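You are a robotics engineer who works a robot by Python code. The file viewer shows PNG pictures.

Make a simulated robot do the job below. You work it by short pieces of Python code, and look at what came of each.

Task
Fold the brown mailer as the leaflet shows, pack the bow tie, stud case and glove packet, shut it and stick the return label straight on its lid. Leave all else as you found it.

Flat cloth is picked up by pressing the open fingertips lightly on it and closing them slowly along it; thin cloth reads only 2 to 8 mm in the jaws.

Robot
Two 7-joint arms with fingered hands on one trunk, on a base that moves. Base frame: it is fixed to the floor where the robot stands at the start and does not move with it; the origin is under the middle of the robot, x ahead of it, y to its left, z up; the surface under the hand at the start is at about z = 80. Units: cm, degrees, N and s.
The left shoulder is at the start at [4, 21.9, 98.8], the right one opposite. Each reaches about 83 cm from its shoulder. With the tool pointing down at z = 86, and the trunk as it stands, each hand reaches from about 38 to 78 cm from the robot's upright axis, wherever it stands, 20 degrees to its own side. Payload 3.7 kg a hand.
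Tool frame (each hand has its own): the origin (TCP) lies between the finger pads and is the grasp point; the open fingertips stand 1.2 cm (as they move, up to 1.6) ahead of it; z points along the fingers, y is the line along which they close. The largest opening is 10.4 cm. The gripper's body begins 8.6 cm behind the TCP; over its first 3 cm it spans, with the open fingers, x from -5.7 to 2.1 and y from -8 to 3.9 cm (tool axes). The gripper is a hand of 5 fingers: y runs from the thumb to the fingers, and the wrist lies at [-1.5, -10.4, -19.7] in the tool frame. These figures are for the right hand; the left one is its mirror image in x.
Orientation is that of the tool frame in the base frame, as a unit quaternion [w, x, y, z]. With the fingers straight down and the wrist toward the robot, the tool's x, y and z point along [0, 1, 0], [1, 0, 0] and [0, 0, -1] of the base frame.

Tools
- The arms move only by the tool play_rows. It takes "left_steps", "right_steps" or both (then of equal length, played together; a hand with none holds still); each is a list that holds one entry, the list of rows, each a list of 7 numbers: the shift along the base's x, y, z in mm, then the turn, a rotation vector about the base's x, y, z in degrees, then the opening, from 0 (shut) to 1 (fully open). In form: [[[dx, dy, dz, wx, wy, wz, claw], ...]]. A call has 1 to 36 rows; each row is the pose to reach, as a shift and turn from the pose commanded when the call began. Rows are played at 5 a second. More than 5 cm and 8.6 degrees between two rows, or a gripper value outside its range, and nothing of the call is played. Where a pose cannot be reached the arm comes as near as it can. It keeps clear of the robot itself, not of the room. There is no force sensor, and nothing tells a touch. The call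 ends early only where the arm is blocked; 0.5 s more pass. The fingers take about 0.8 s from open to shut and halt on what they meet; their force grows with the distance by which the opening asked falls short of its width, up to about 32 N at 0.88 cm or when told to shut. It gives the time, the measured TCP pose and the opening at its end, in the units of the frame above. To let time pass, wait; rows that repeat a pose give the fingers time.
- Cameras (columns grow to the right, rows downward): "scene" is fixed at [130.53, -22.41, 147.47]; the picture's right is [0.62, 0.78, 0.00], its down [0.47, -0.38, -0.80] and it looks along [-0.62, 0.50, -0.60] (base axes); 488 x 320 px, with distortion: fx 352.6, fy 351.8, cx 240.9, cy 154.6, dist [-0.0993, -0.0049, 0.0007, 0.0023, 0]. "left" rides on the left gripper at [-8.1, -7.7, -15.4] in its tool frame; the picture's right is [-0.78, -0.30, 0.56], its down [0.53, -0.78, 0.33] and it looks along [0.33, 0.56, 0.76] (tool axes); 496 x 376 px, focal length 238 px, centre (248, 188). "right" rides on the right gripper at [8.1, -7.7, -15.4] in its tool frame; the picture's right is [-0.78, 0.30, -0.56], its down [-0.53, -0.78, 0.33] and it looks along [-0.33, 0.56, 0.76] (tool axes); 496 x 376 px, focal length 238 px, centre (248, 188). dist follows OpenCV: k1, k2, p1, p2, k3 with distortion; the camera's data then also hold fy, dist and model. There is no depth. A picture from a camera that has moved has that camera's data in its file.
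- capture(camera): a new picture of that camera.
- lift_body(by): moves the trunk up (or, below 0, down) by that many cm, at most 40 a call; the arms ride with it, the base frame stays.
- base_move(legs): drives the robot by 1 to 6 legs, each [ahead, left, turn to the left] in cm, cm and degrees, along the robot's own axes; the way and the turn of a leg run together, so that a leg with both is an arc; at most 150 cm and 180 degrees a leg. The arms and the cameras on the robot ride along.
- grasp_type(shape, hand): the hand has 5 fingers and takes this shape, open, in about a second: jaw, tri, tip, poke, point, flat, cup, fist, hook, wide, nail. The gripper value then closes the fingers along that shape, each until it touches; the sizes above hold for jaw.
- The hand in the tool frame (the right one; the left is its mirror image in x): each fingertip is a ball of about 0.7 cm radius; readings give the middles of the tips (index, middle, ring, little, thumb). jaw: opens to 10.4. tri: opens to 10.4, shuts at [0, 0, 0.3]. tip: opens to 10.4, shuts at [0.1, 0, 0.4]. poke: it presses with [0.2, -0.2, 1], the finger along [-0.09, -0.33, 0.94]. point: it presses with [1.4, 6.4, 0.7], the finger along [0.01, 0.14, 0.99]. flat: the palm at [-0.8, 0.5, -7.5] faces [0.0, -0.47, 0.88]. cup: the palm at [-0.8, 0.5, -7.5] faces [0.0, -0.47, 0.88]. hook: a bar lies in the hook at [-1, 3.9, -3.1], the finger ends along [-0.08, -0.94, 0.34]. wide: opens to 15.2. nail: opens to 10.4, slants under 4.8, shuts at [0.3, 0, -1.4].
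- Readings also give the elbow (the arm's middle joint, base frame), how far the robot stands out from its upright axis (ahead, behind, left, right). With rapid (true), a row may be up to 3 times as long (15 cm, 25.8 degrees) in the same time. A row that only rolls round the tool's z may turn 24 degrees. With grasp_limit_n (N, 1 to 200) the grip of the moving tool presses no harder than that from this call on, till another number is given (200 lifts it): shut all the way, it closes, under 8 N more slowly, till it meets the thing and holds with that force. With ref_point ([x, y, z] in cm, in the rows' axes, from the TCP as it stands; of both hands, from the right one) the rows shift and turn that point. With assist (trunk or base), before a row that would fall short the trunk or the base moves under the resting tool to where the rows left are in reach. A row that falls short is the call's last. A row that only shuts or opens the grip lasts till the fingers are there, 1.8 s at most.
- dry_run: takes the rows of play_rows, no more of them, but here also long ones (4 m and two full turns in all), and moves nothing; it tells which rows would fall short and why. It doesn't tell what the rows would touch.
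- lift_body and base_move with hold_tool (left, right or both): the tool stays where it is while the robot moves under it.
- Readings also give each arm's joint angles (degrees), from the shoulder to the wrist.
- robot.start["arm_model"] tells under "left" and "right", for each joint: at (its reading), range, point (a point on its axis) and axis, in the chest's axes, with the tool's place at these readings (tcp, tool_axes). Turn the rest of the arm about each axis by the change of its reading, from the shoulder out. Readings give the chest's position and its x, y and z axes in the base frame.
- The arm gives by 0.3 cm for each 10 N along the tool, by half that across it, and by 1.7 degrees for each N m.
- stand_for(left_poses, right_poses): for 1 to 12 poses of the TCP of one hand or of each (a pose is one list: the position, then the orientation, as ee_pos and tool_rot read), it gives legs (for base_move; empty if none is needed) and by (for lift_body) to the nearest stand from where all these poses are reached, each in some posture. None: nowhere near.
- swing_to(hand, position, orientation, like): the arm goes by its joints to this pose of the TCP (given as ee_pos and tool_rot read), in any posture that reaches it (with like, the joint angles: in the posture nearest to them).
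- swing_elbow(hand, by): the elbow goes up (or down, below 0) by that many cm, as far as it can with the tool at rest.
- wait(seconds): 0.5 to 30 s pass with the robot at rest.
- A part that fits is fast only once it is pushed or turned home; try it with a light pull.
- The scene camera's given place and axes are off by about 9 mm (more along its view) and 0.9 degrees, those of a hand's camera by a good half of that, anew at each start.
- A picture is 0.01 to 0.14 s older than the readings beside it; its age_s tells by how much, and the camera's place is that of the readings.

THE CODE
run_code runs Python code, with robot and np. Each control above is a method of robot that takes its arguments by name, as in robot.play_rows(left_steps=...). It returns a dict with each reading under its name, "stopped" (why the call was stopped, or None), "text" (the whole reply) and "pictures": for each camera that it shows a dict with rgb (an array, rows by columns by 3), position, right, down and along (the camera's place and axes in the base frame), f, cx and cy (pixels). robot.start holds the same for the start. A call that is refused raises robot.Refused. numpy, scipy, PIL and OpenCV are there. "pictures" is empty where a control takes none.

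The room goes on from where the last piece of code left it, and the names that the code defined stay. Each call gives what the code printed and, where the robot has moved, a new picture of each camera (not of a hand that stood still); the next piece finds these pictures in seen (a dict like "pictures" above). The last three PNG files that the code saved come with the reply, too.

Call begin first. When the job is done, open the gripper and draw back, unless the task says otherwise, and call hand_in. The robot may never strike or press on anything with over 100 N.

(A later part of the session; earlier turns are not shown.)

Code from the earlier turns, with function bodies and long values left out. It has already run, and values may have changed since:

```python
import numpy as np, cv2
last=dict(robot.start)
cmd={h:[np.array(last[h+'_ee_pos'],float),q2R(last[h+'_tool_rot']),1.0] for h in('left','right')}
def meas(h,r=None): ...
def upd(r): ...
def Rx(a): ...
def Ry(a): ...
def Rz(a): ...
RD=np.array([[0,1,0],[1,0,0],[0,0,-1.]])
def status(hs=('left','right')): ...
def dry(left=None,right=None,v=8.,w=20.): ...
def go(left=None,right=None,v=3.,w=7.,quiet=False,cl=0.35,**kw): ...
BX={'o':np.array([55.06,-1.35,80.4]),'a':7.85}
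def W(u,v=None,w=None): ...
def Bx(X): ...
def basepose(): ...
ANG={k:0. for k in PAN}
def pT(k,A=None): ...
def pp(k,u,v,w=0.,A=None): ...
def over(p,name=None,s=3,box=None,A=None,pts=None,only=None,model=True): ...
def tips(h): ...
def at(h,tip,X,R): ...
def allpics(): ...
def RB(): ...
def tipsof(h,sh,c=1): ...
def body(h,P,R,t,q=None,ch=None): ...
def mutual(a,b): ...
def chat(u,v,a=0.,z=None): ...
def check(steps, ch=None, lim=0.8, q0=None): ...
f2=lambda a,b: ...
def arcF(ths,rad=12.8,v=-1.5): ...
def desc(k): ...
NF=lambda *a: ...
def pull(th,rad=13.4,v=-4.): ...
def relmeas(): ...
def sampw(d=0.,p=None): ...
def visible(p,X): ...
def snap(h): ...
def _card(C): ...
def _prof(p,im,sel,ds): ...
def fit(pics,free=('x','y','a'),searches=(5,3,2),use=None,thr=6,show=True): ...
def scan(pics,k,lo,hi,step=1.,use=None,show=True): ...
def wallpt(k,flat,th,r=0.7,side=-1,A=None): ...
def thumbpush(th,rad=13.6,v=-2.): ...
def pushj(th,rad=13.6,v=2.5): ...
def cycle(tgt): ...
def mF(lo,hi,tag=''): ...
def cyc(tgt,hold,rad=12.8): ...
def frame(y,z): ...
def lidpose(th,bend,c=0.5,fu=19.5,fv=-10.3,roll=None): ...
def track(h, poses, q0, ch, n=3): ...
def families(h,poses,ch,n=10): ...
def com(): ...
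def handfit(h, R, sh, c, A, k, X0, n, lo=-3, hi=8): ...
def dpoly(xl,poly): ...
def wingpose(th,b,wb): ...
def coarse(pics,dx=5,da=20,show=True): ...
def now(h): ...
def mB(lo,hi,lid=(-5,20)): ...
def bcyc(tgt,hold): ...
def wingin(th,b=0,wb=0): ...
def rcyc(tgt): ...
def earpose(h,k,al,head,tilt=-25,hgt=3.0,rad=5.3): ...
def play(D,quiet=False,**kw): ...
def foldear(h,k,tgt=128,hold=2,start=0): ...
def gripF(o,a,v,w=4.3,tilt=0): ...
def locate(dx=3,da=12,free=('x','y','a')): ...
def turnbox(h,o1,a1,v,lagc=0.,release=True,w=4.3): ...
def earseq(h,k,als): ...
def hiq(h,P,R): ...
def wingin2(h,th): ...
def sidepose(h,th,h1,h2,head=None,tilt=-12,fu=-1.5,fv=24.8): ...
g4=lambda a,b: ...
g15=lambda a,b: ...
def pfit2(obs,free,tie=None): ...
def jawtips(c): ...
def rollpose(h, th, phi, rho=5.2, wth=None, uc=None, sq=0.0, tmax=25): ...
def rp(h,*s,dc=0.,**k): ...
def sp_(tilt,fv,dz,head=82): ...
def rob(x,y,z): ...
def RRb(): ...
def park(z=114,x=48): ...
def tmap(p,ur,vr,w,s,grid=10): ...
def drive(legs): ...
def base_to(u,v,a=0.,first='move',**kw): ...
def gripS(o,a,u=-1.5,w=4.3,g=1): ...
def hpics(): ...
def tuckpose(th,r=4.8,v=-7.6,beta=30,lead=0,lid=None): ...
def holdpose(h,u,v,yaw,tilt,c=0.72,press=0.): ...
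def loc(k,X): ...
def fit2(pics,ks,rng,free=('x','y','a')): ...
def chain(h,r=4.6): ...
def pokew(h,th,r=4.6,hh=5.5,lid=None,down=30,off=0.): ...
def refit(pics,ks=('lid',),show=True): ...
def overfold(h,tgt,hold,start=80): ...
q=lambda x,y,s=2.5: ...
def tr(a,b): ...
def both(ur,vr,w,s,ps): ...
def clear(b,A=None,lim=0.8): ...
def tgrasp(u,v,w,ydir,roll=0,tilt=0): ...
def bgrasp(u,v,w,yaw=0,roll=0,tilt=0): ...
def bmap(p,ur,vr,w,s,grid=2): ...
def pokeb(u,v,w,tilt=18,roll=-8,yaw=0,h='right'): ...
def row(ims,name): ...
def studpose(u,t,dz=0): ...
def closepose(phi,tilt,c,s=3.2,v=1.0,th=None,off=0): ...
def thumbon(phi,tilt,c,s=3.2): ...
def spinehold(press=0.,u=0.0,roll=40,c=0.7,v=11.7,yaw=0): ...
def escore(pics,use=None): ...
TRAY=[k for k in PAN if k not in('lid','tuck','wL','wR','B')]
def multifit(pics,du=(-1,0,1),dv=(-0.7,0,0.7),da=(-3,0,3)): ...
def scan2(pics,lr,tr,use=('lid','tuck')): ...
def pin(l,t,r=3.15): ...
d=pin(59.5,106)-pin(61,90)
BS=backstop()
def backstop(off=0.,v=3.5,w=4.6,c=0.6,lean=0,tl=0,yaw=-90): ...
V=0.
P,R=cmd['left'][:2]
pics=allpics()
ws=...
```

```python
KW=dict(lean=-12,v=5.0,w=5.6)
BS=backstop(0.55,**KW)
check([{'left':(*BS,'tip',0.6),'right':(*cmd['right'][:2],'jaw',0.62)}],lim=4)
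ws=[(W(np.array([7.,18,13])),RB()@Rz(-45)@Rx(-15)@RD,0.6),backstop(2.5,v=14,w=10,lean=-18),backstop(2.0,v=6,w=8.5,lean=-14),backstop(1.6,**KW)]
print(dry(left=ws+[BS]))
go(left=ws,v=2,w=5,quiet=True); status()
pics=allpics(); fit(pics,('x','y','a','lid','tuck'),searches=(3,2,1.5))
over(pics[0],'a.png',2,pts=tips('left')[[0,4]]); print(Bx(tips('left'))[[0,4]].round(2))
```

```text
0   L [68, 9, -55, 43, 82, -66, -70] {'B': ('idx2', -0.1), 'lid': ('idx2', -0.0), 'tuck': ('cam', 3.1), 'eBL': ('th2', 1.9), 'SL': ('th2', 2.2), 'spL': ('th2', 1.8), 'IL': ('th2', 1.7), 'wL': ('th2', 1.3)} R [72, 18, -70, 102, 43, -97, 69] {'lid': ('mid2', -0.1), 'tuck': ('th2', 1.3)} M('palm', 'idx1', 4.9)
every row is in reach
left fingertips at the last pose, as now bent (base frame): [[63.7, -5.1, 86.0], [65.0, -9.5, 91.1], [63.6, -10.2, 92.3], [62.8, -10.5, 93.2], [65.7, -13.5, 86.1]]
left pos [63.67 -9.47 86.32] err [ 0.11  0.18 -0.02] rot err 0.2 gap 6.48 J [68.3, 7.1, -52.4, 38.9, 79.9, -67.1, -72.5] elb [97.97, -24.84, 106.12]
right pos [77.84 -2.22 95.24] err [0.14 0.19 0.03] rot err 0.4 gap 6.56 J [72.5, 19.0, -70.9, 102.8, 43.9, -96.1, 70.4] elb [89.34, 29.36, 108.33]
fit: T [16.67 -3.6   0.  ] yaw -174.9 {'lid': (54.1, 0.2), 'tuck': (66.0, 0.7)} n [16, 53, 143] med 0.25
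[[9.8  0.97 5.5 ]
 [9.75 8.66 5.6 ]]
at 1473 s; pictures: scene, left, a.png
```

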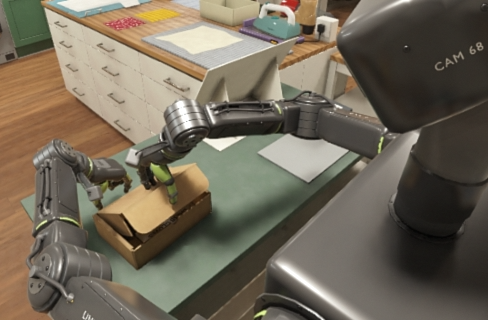

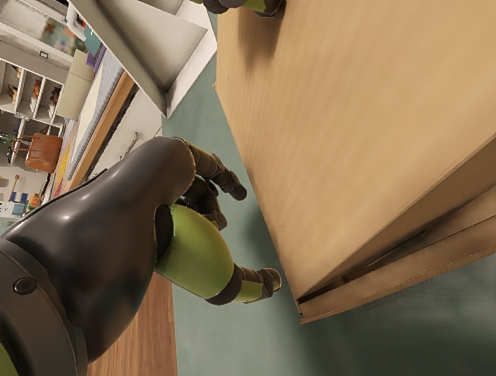

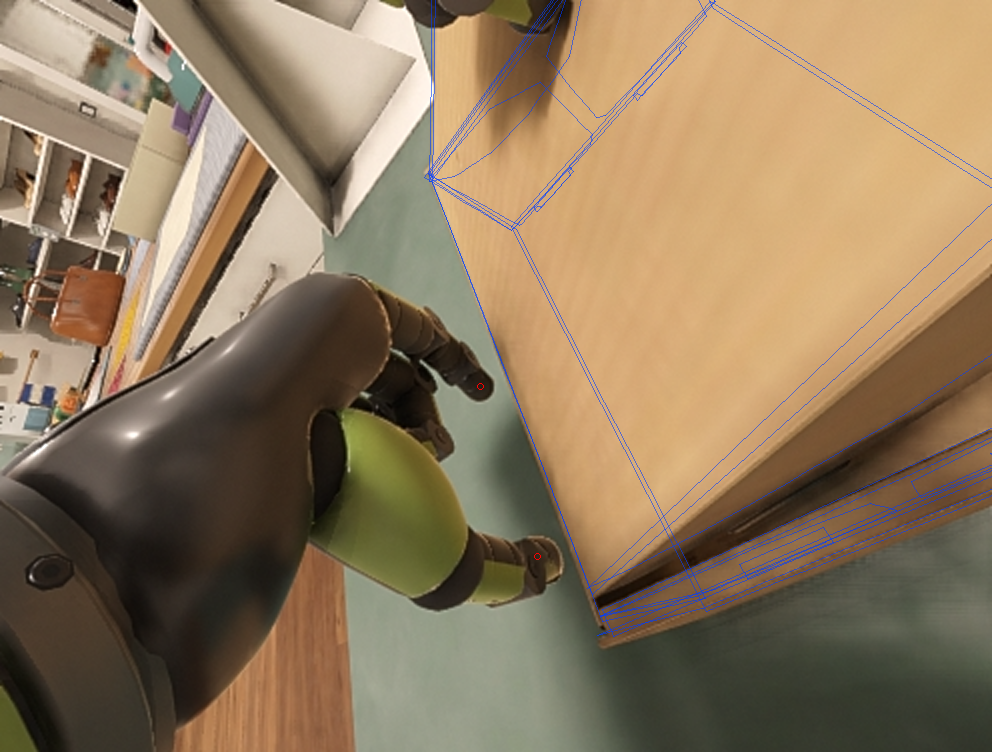

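```python
from scipy.optimize import brentq
KW=dict(lean=-12,v=3.1,w=5.6)
go(left=[backstop(1.6,**KW),backstop(0.65,**KW)],v=0.5,quiet=True); print(Bx(tips('left'))[[0,4]].round(2))
def pinpose(l,th,r,c,gapf=0.3,n=0.8,v=0.):
    A=dict(ANG); A.update(lid=l,tuck=th); X=pp('tuck',29.25+r,v,-n,A); t=tipsof('right','jaw',c); Rk,tk=pT('lid',A)
    def f(tilt):
        R=RB()@Ry(-tilt)@RD; Y=X+R@(t[1]-t[4]); return -((Bx(Y)-tk)@Rk)[2]-0.98-gapf
    tilt=brentq(f,-30,75); R=RB()@Ry(-tilt)@RD; return X-R@t[4],R,c,tilt
print((loc('tuck',tips('right')[4])-[29.25,0,0]).round(2))
seq=[(54,66,4.2,0.55,0.,1.3),(54,66,4.2,0.55,0,0.9),(55,78,4.2,0.52,0.2,0.8),(56,90,4.2,0.5,0.3,0.75),(57,104,4.2,0.48,0.3,0.65)]
ws=[pinpose(*s_) for s_ in seq]; print([round(w_[3]) for w_ in ws])
print([mutual(body('left',*cmd['left'][:2],tipsof('left','tip',.6)),body('right',w_[0],w_[1],tipsof('right','jaw',w_[2]))) for w_ in ws])
go(right=[w_[:3] for w_ in ws],v=0.4,w=2.5,cl=0.04,quiet=True)
status(); print(Bx(tips('left'))[[0,4]].round(2), Bx(tips('right')).round(1).tolist())
pics=allpics(); multifit(pics,du=(-0.4,0),dv=(0,),da=(0,1.5)); scan2(pics,np.arange(52,66,1.),np.arange(88,112,2.)); fit(pics,('lid','tuck'),searches=(2,1.5))
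over(pics[1],'b.png',2); over(pics[2],'a.png',5,(60,130,240,290))
print('thumb on tuck',(loc('tuck',tips('right')[4])-[29.25,0,0]).round(2),'tip',Bx(pp('tuck',35.8,0,-0.3)).round(2))
```

```text
[[ 8.72 -0.83  5.72]
 [ 8.67  6.86  5.82]]
[ 4.57  0.88 -2.43]
[4, 6, 17, 26, 30]
[('palm', 'idx1', 5.3), ('palm', 'idx2', 5.2), ('palm', 'idx2', 6.0), ('palm', 'idx2', 6.1), ('palm', 'idx2', 5.7)]
left pos [64.29 -7.43 86.58] err [0.29 0.2  0.24] rot err 0.3 gap 6.55 J [67.4, 6.3, -53.0, 41.8, 78.2, -66.4, -68.8] elb [97.66, -24.23, 105.74]
right pos [76.38 -1.67 93.05] err [0.17 0.07 0.08] rot err 0.2 gap 5.58 J [64.9, 25.8, -87.1, 117.4, -0.5, -88.3, 85.9] elb [91.53, 32.91, 104.23]
[[ 8.71 -1.05  5.84]
 [ 8.73  6.94  5.73]] [[-1.4, 0.6, 13.9], [-1.4, -1.1, 13.8], [-1.5, -2.7, 14.3], [-2.1, -4.2, 15.3], [-7.5, -0.0, 10.5]]
[(4039, [16.5, -3.7], np.float64(-174.9)), (3994, [16.5, -3.6], np.float64(-175.0)), (3986, [16.5, -3.6], np.float64(-175.0))]
scan2 [(2414, 62.0, 94.0), (2390, 62.0, 96.0), (2356, 61.0, 92.0)]
fit: T [16.46 -3.65  0.  ] yaw -174.9 {'lid': (61.7, 0.2), 'tuck': (94.1, 0.7)} n [14, 102, 51] med 0.30
thumb on tuck [ 3.77 -0.05 -0.83] tip [-8.37  0.    7.7 ]
at 1479 s; pictures: scene, right, left, b.png, a.png
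```

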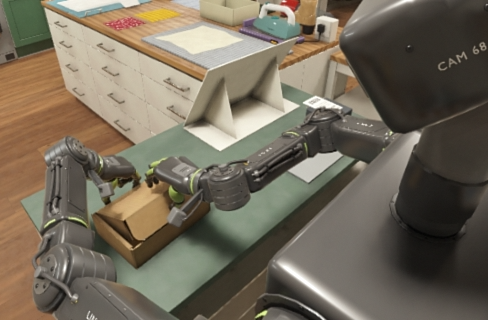

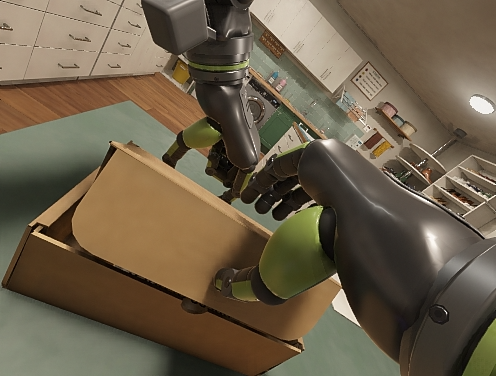

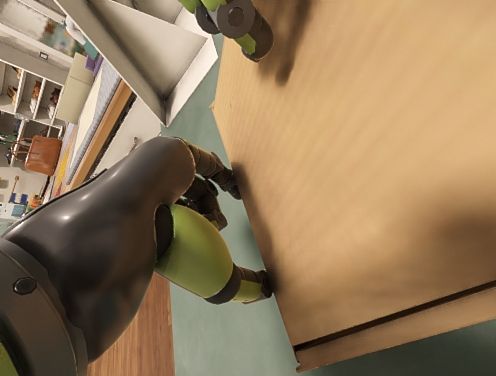

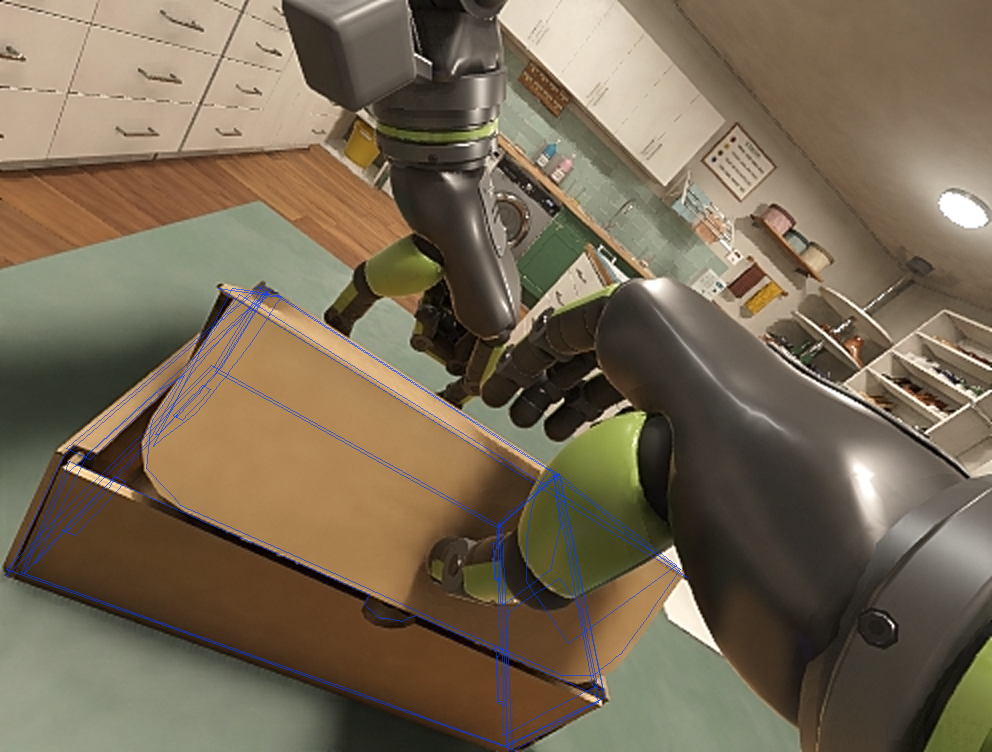

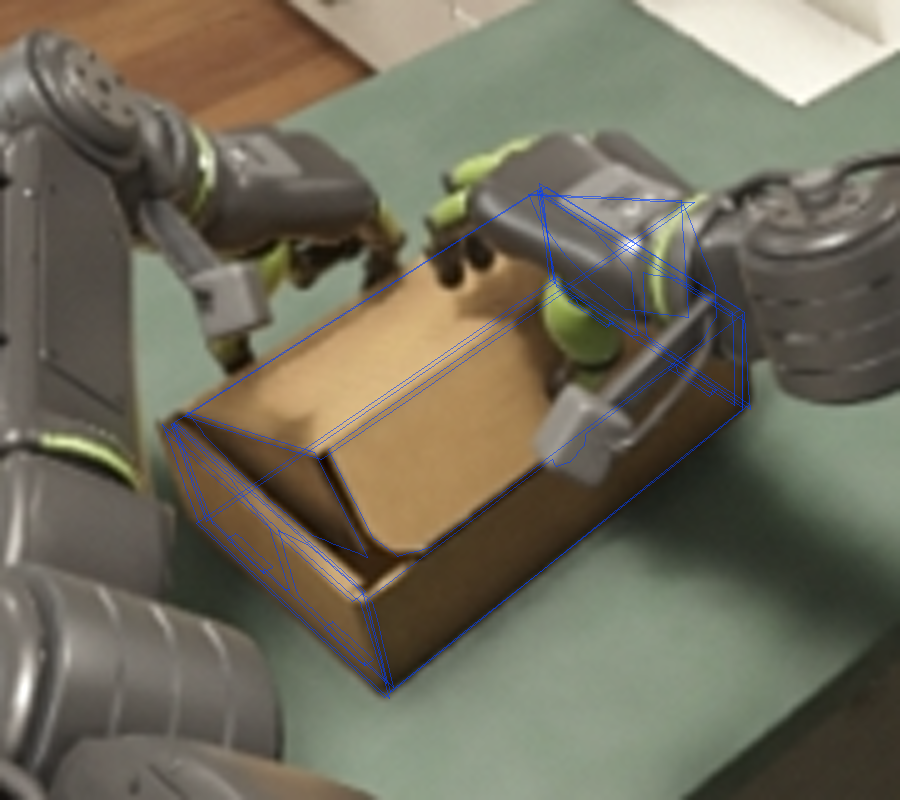

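```python
d=pin(60,107,3.8)-pin(61.7,94,3.8); print((RB().T@d).round(2))
P,R=cmd['right'][:2]; go(right=[(P+d,R)],v=0.25,quiet=True)
print(Bx(tips('left'))[[0,4]].round(2), Bx(tips('right')).round(1).tolist())
pics=allpics(); fit(pics,('x','y','a'),use=TRAY,searches=(3,2)); scan2(pics,np.arange(56,68,1.),np.arange(92,114,2.)); fit(pics,('lid','tuck'),searches=(2,1.5))
over(pics[1],'b.png',2); over(pics[2],'a.png',5,(60,130,240,290),model=False)
print('thumb on tuck',(loc('tuck',tips('right')[4])-[29.25,0,0]).round(2),'tip',Bx(pp('tuck',35.8,0,-0.3)).round(2),'wall',Bx(pp('F',-14.6,0,0)).round(2))
```

```text
[ 0.88 -0.    0.03]
[[ 8.66 -1.05  5.76]
 [ 8.56  6.67  5.83]] [[-0.8, 0.5, 13.9], [-0.8, -1.2, 13.8], [-0.9, -2.8, 14.3], [-1.5, -4.3, 15.3], [-6.5, -0.2, 10.7]]
fit: T [16.45 -3.8   0.  ] yaw -175.2 {} n [19, 47, 30] med 0.37
scan2 [(2192, 57.0, 108.0), (2088, 58.0, 110.0), (2079, 57.0, 106.0)]
fit: T [16.45 -3.8   0.  ] yaw -175.2 {'lid': (57.3, 0.4), 'tuck': (107.8, 1.0)} n [7, 88, 66] med 0.38
thumb on tuck [ 4.13 -0.38 -0.59] tip [-6.81  0.    8.33] wall [-7.8   0.    6.95]
at 1481 s; pictures: scene, right, b.png, a.png
```

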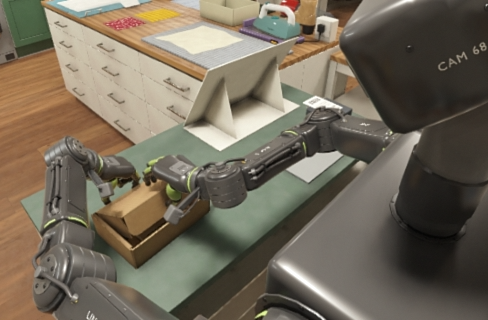

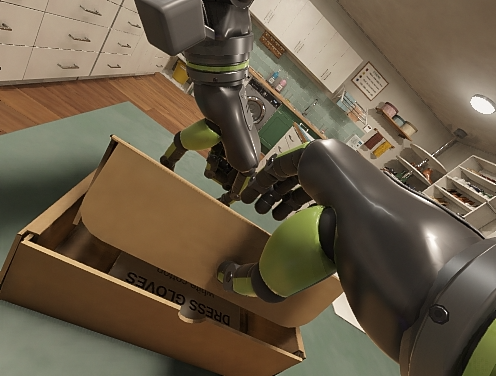

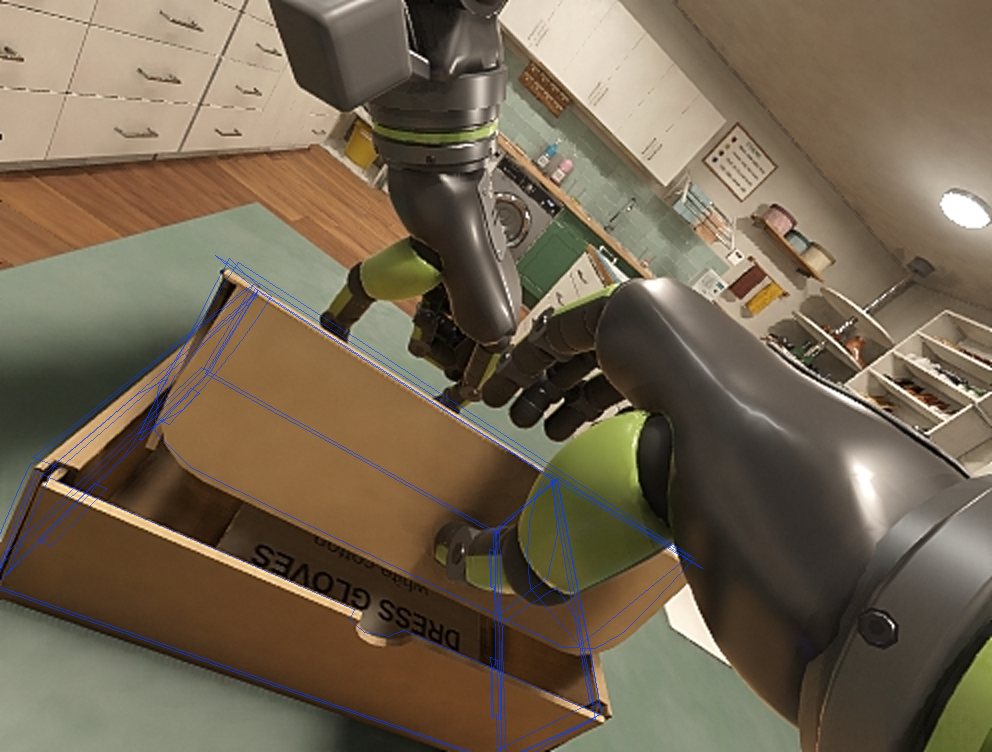

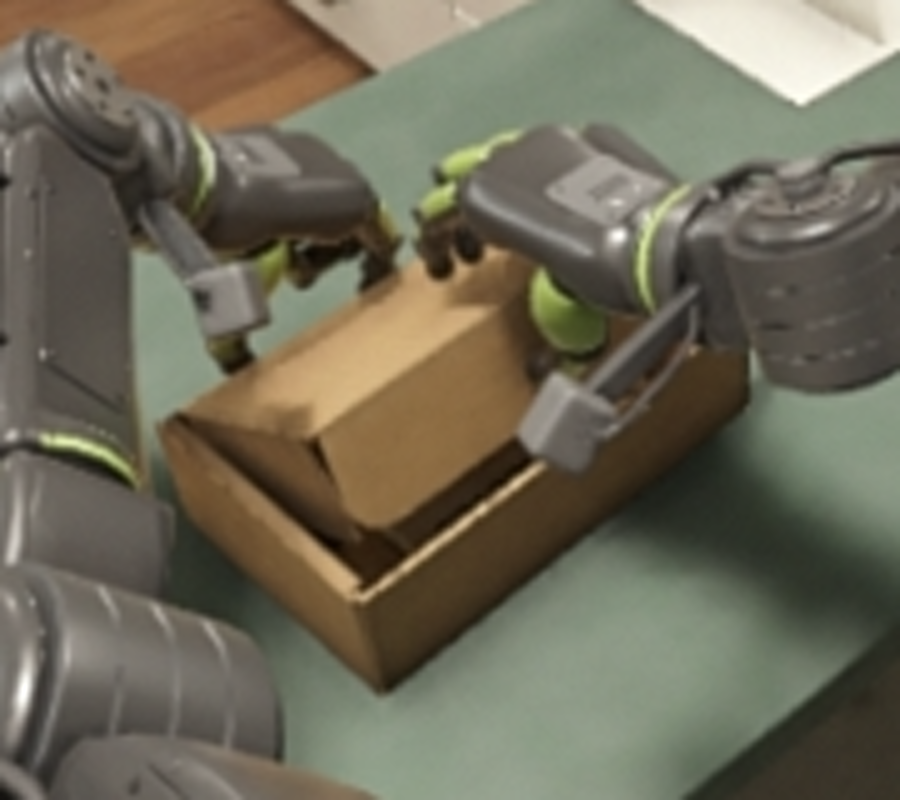

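```python
def abouthinge(P,R,deg):
    Hh=pp('lid',14.6,0,-0.15); Q=RB()@Ry(-deg)@RB().T; return Hh+Q@(P-Hh),Q@R
P,R=cmd['right'][:2]; P=P+RB()@[-0.15,0,0.03]
print(Bx(abouthinge(tips('right')[4],R,13)[0]).round(2))
go(right=[abouthinge(P,R,a) for a in (4,8,12.5)],v=0.5,w=2.5,quiet=True)
print(Bx(tips('right')).round(1).tolist(),(meas('right')[0]-cmd['right'][0]).round(2))
pics=allpics(); scan2(pics,np.arange(64,78,1.),np.arange(94,112,2.)); fit(pics,('lid','tuck'),searches=(2,1.5))
over(pics[1],'b.png',2,model=False); over(pics[2],'a.png',5,(60,130,240,290),model=False)
print('tip',Bx(pp('tuck',35.8,0,-0.3)).round(2))
```

```text
[-7.01 -0.38  7.52]
[[-2.2, 0.2, 12.0], [-2.2, -1.5, 12.0], [-2.3, -3.1, 12.4], [-3.2, -4.6, 13.3], [-7.1, -0.4, 7.8]] [0.1  0.24 0.06]
scan2 [(1827, 66.0, 108.0), (1772, 65.0, 104.0), (1741, 64.0, 100.0)]
fit: T [16.45 -3.8   0.  ] yaw -175.2 {'lid': (65.5, 0.3), 'tuck': (107.9, 1.1)} n [6, 64, 61] med 0.25
tip [-6.85  0.    6.28]
at 1482 s; pictures: scene, right, b.png, a.png
```

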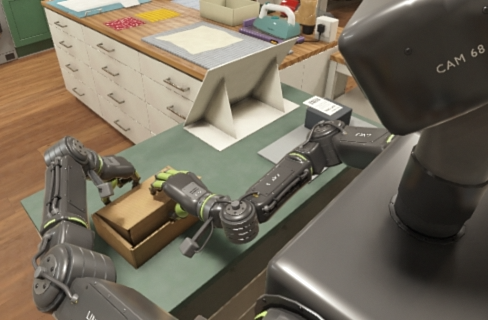

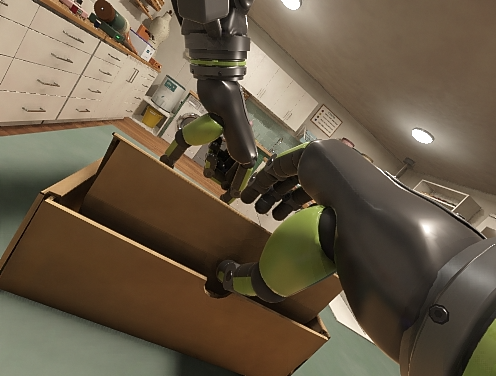

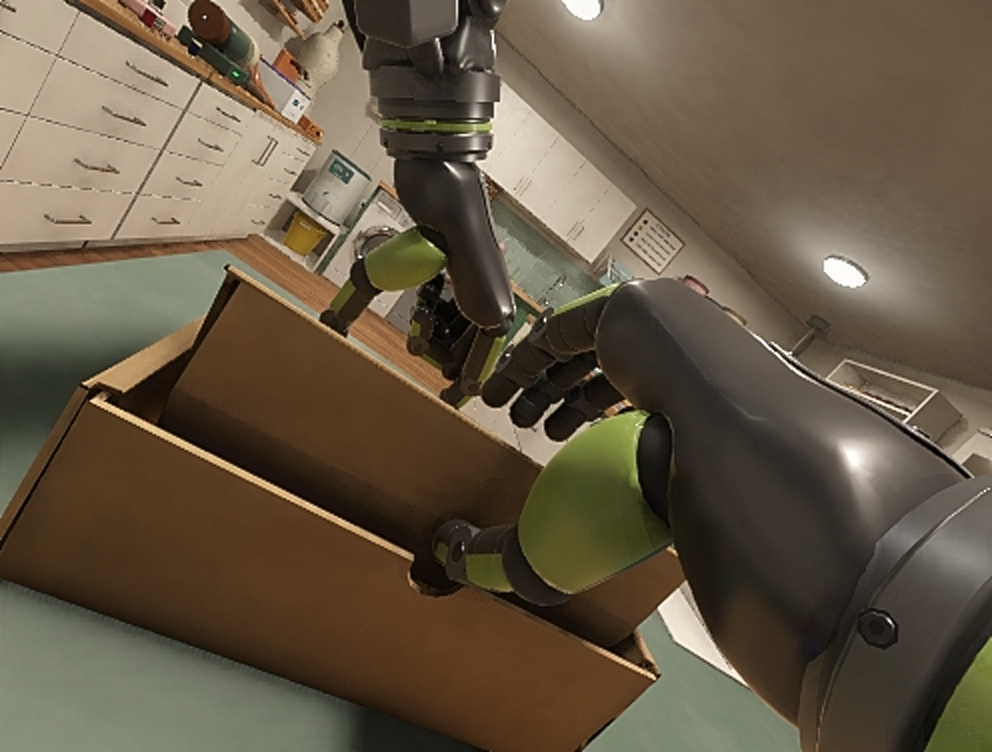

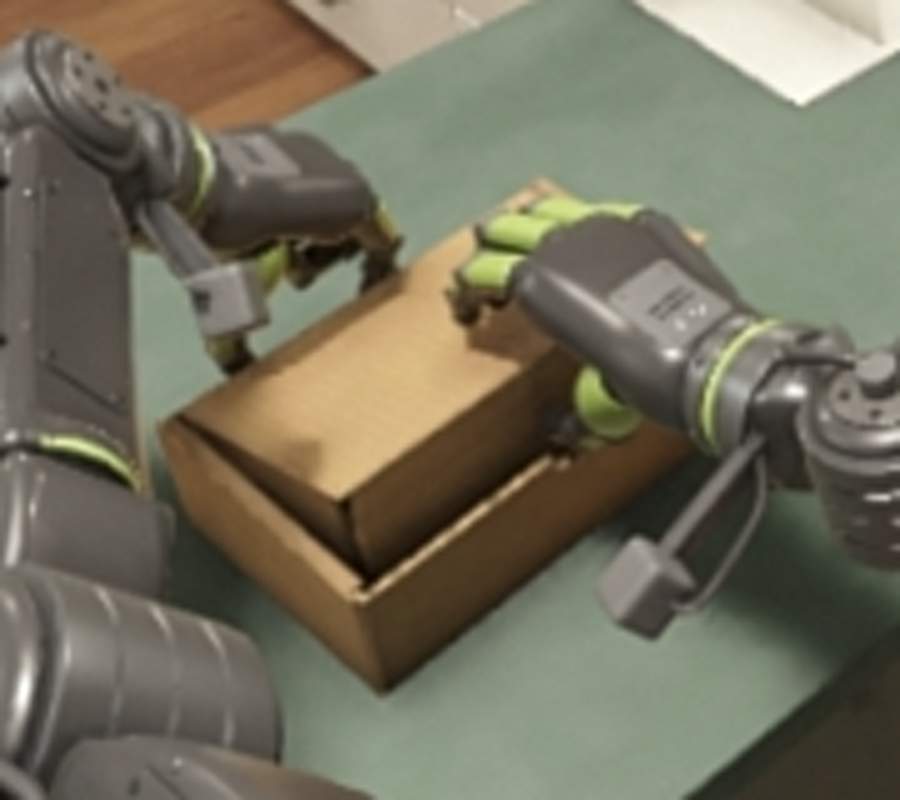

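```python
seq=[(70,33,0.46,4.3),(73,27,0.48,4.2),(77,24,0.58,4.0),(82,20,0.62,3.8)]
ws=[closepose(p_,t,c,s=s,v=-1.1) for p_,t,c,s in seq]
print([Bx(w_[0]+w_[1]@tipsof('right','jaw',w_[2])[4]).round(1).tolist() for w_ in ws])
go(right=[w_[:3] for w_ in ws],v=0.4,w=2.5,cl=0.04,quiet=True)
print(Bx(tips('right')).round(1).tolist(),(meas('right')[0]-cmd['right'][0]).round(2))
pics=allpics(); fit(pics,('x','y','a','F'),use=TRAY,searches=(3,2)); scan2(pics,np.arange(74,88,1.),[95]); 
over(pics[1],'b.png',2); over(pics[2],'a.png',5,(60,130,240,290),model=False)
```

```text
[[-7.1, -0.1, 8.2], [-7.9, -0.1, 8.1], [-9.4, -0.1, 7.4], [-10.5, -0.1, 6.8]]
[[-3.0, 0.3, 9.3], [-3.0, -1.4, 9.3], [-3.2, -3.0, 9.7], [-3.5, -4.5, 10.9], [-10.6, -0.1, 6.5]] [-0.02  0.17 -0.02]
fit: T [16.61 -3.68  0.  ] yaw -174.4 {'F': (88.7, 0.9)} n [5, 29, 29] med 0.31
scan2 [(385, 81.0, 95.0), (377, 79.0, 95.0), (367, 74.0, 95.0)]
at 1486 s; pictures: scene, right, b.png, a.png
```

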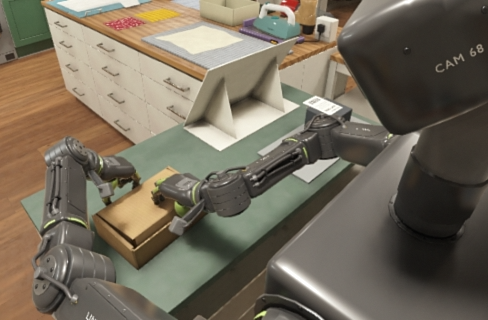

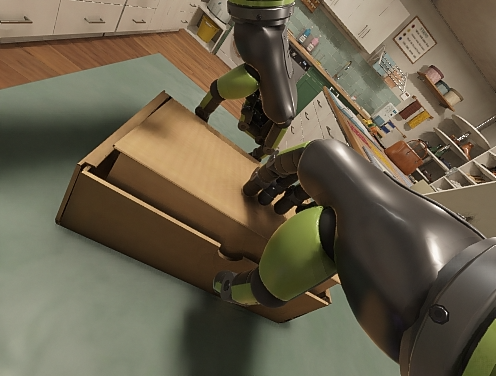

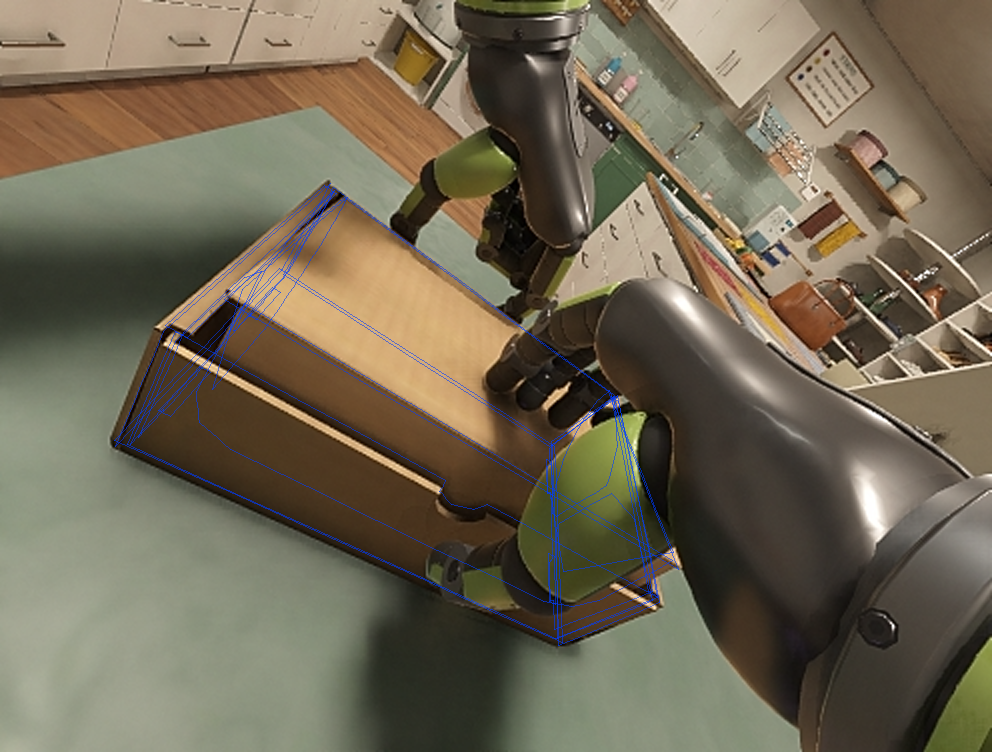

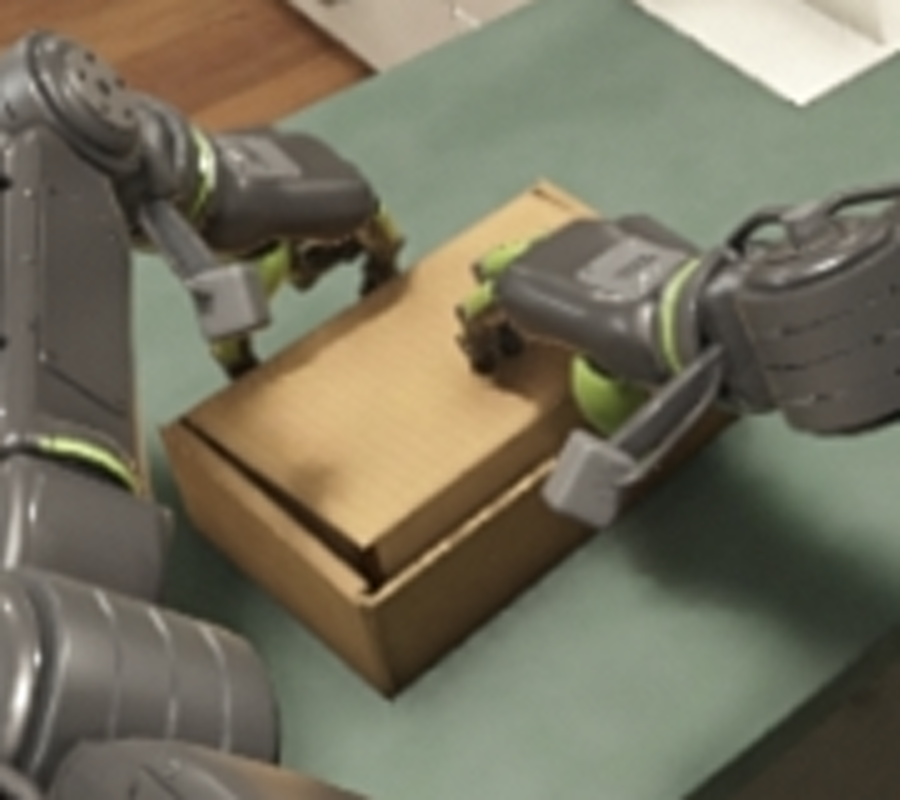

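```python
ANG['F']=85.5
ws=[closepose(p_,t,c,s=s,v=-1.1) for p_,t,c,s in [(86,17,0.62,3.7),(89,15,0.62,3.6),(91.5,14,0.62,3.6)]]
for w_ in ws:
    go(right=[w_[:3]],v=0.3,w=2.5,quiet=True); print(Bx(tips('right')).round(2).tolist(),(meas('right')[0]-cmd['right'][0]).round(2))
pics=allpics(); ANG.update(lid=89.5,tuck=90); fit(pics,('x','y','a','F'),use=TRAY,searches=(3,2))
over(pics[1],'b.png',3,(20,40,360,340),model=False); over(pics[2],'a.png',5,(60,130,240,290),model=False)
```

```text
[[-3.41, 0.43, 8.62], [-3.62, -1.16, 8.59], [-3.54, -2.85, 9.02], [-3.8, -4.4, 10.19], [-11.17, 0.01, 6.27]] [0.15 0.07 0.04]
[[-3.41, 0.55, 8.08], [-3.38, -1.07, 8.06], [-3.52, -2.73, 8.49], [-3.75, -4.28, 9.67], [-11.22, 0.11, 5.93]] [-0.   -0.08  0.04]
[[-3.5, 0.58, 7.51], [-3.47, -1.04, 7.49], [-3.61, -2.69, 7.93], [-3.82, -4.24, 9.12], [-11.35, 0.16, 5.51]] [ 0.07 -0.11 -0.03]
fit: T [16.68 -3.61  0.  ] yaw -174.7 {'F': (86.3, 0.8)} n [15, 32, 30] med 0.29
at 1489 s; pictures: scene, right, b.png, a.png
```

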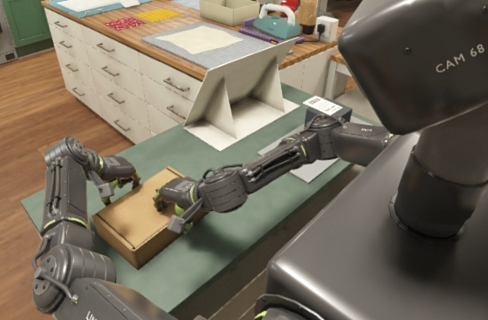

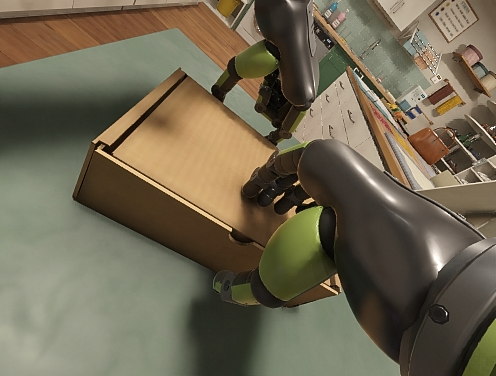

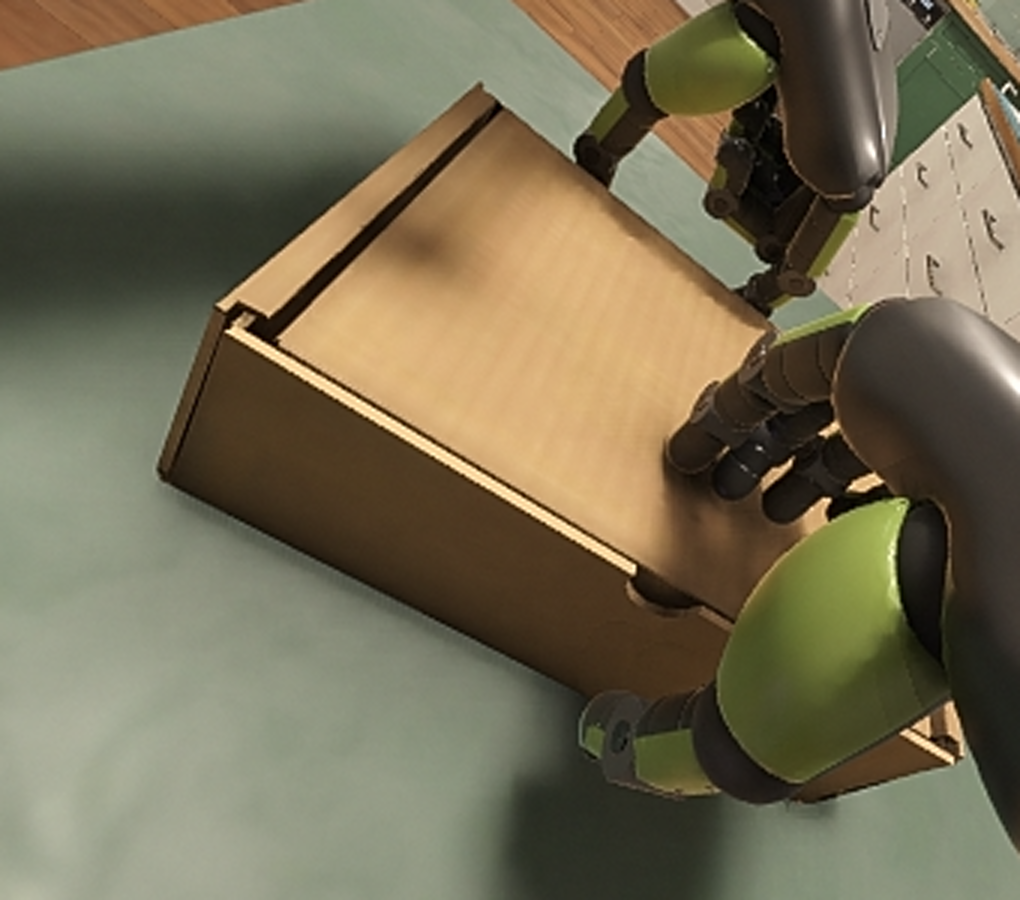

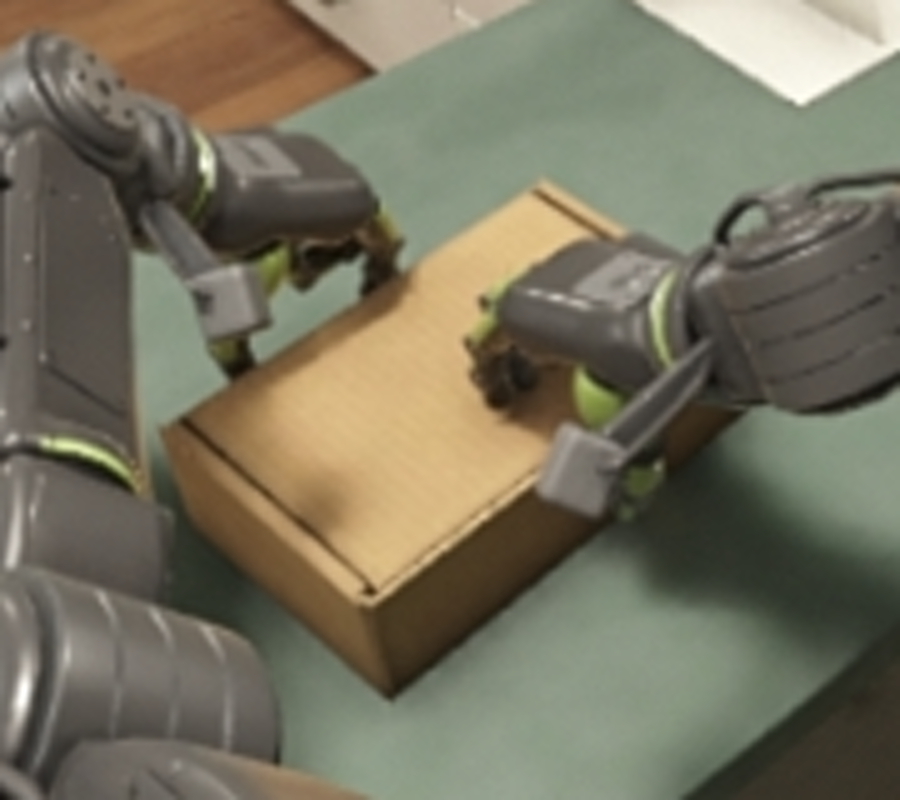

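```python
def twopt(F_,T_,v=-1.1):
    # middle fingertip at (u,w)=F_, thumb tip at T_
    dvec=np.array(F_)-np.array(T_); L=np.hypot(*dvec); c=(L-1.5)/10.4; tilt=np.degrees(np.arctan2(dvec[1],dvec[0]))
    R=RB()@Ry(-tilt)@RD; return at('right',tipsof('right','jaw',c)[1],W(np.array([F_[0],v,F_[1]])),R),R,c
go(right=[twopt((-3.5,7.3),(-9.6,4.9))],v=0.3,w=2,cl=0.04,quiet=True); print(Bx(tips('right'))[[0,1,4]].round(2).tolist(),(meas('right')[0]-cmd['right'][0]).round(2))
for fu,tu in ((7.2,-8.7),(7.1,-8.2),(7.05,-7.95)):
    go(right=[twopt((-3.3,fu),(tu,4.9))],v=0.2,w=2,cl=0.03,quiet=True); print(Bx(tips('right'))[[0,1,4]].round(2).tolist(),(meas('right')[0]-cmd['right'][0]).round(2),(meas('left')[0]-cmd['left'][0]).round(2))
pics=allpics(); fit(pics,('x','y','a','F'),use=TRAY,searches=(3,2))
over(pics[1],'b.png',3,(20,40,360,340),model=False); over(pics[2],'a.png',5,(60,130,240,290),model=False)
```

```text
[[-3.46, 0.6, 7.54], [-3.67, -1.1, 7.52], [-9.8, -0.01, 5.05]] [ 0.2  -0.03  0.16]
[[-3.24, 0.69, 7.37], [-3.51, -1.0, 7.42], [-8.84, 0.01, 5.03]] [ 0.15 -0.09  0.16] [0.23 0.17 0.08]
[[-3.64, 0.78, 7.41], [-3.49, -0.9, 7.38], [-8.18, 0.18, 5.42]] [ 0.33 -0.15  0.24] [0.22 0.14 0.1 ]
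[[-3.51, 0.58, 7.28], [-3.41, -1.09, 7.43], [-8.12, 0.04, 5.25]] [0.27 0.02 0.3 ] [0.24 0.12 0.11]
fit: T [16.41 -3.66  0.  ] yaw -174.8 {'F': (86.1, 0.5)} n [27, 33, 34] med 0.24
at 1493 s; pictures: scene, right, b.png, a.png
```

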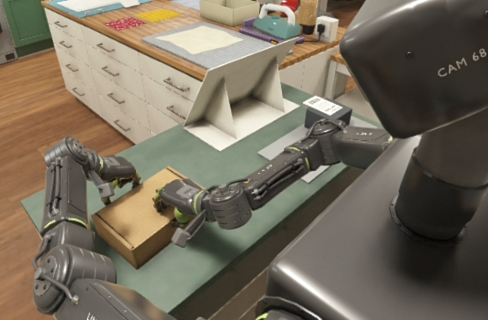

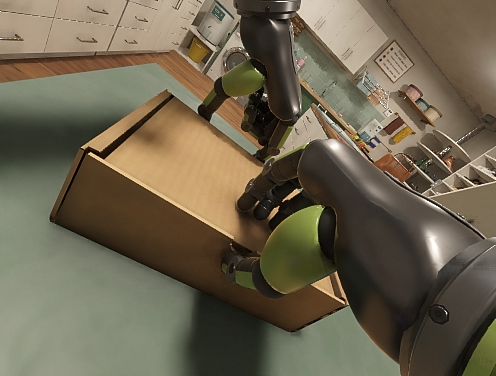

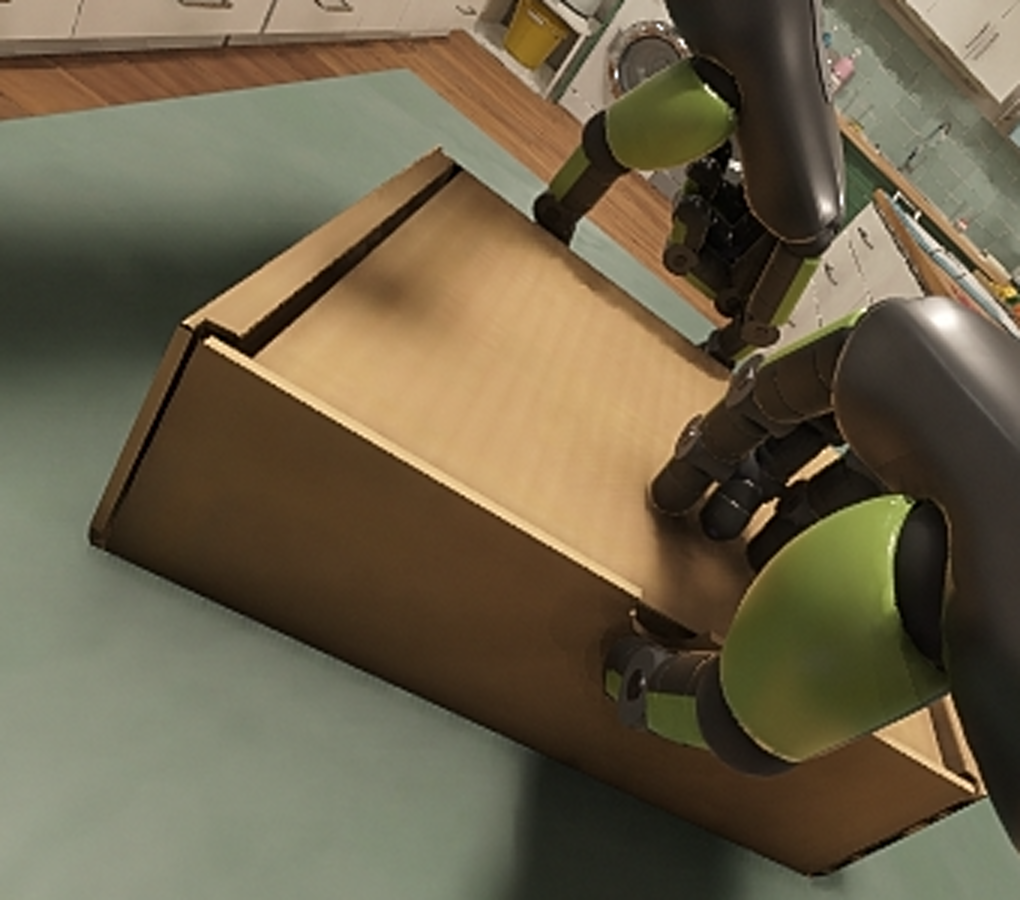

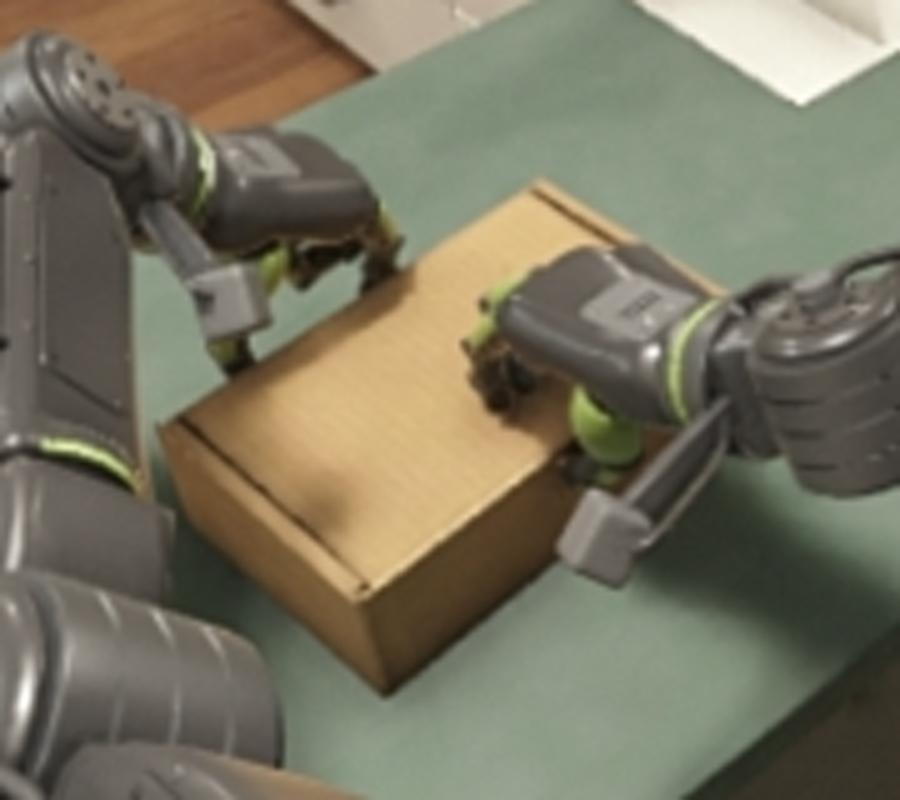

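```python
upd(robot.wait(seconds=30))
go(right=[twopt((-3.3,7.3),(-9.6,4.9))],v=0.3,w=2,cl=0.04,quiet=True)
P,R=cmd['right'][:2]; go(right=[(P+[0,0,1],R),(P+RB()@[-1,0,4],R,0.6)],v=0.3,cl=0.05,quiet=True)
pa=allpics()
go(left=[backstop(2.5,**KW),backstop(3.5,v=12,w=11,lean=-18),(W(np.array([3.,20,16])),RB()@Rz(-35)@Rx(-15)@RD)],v=1.5,w=5,quiet=True)
go(right=[(W(np.array([-10.,-8,18])),RB()@Rz(10)@Ry(-12)@RD)],quiet=True)
upd(robot.wait(seconds=5))
pics=allpics(); ANG.update(F=88,lid=89); fit(pics,('x','y','a','F'),use=TRAY,searches=(3,2))
over(pa[1],'a.png',3,(20,40,360,340),model=False); over(pics[1],'b.png',3,(0,40,360,340),model=False); over(pics[0],'c.png',3,(180,60,496,376),model=False)
```

```text
fit: T [16.51 -3.65  0.  ] yaw -174.9 {'F': (88.0, 0.4)} n [47, 47, 78] med 0.43
at 1539 s; pictures: scene, right, left, a.png, b.png, c.png
```

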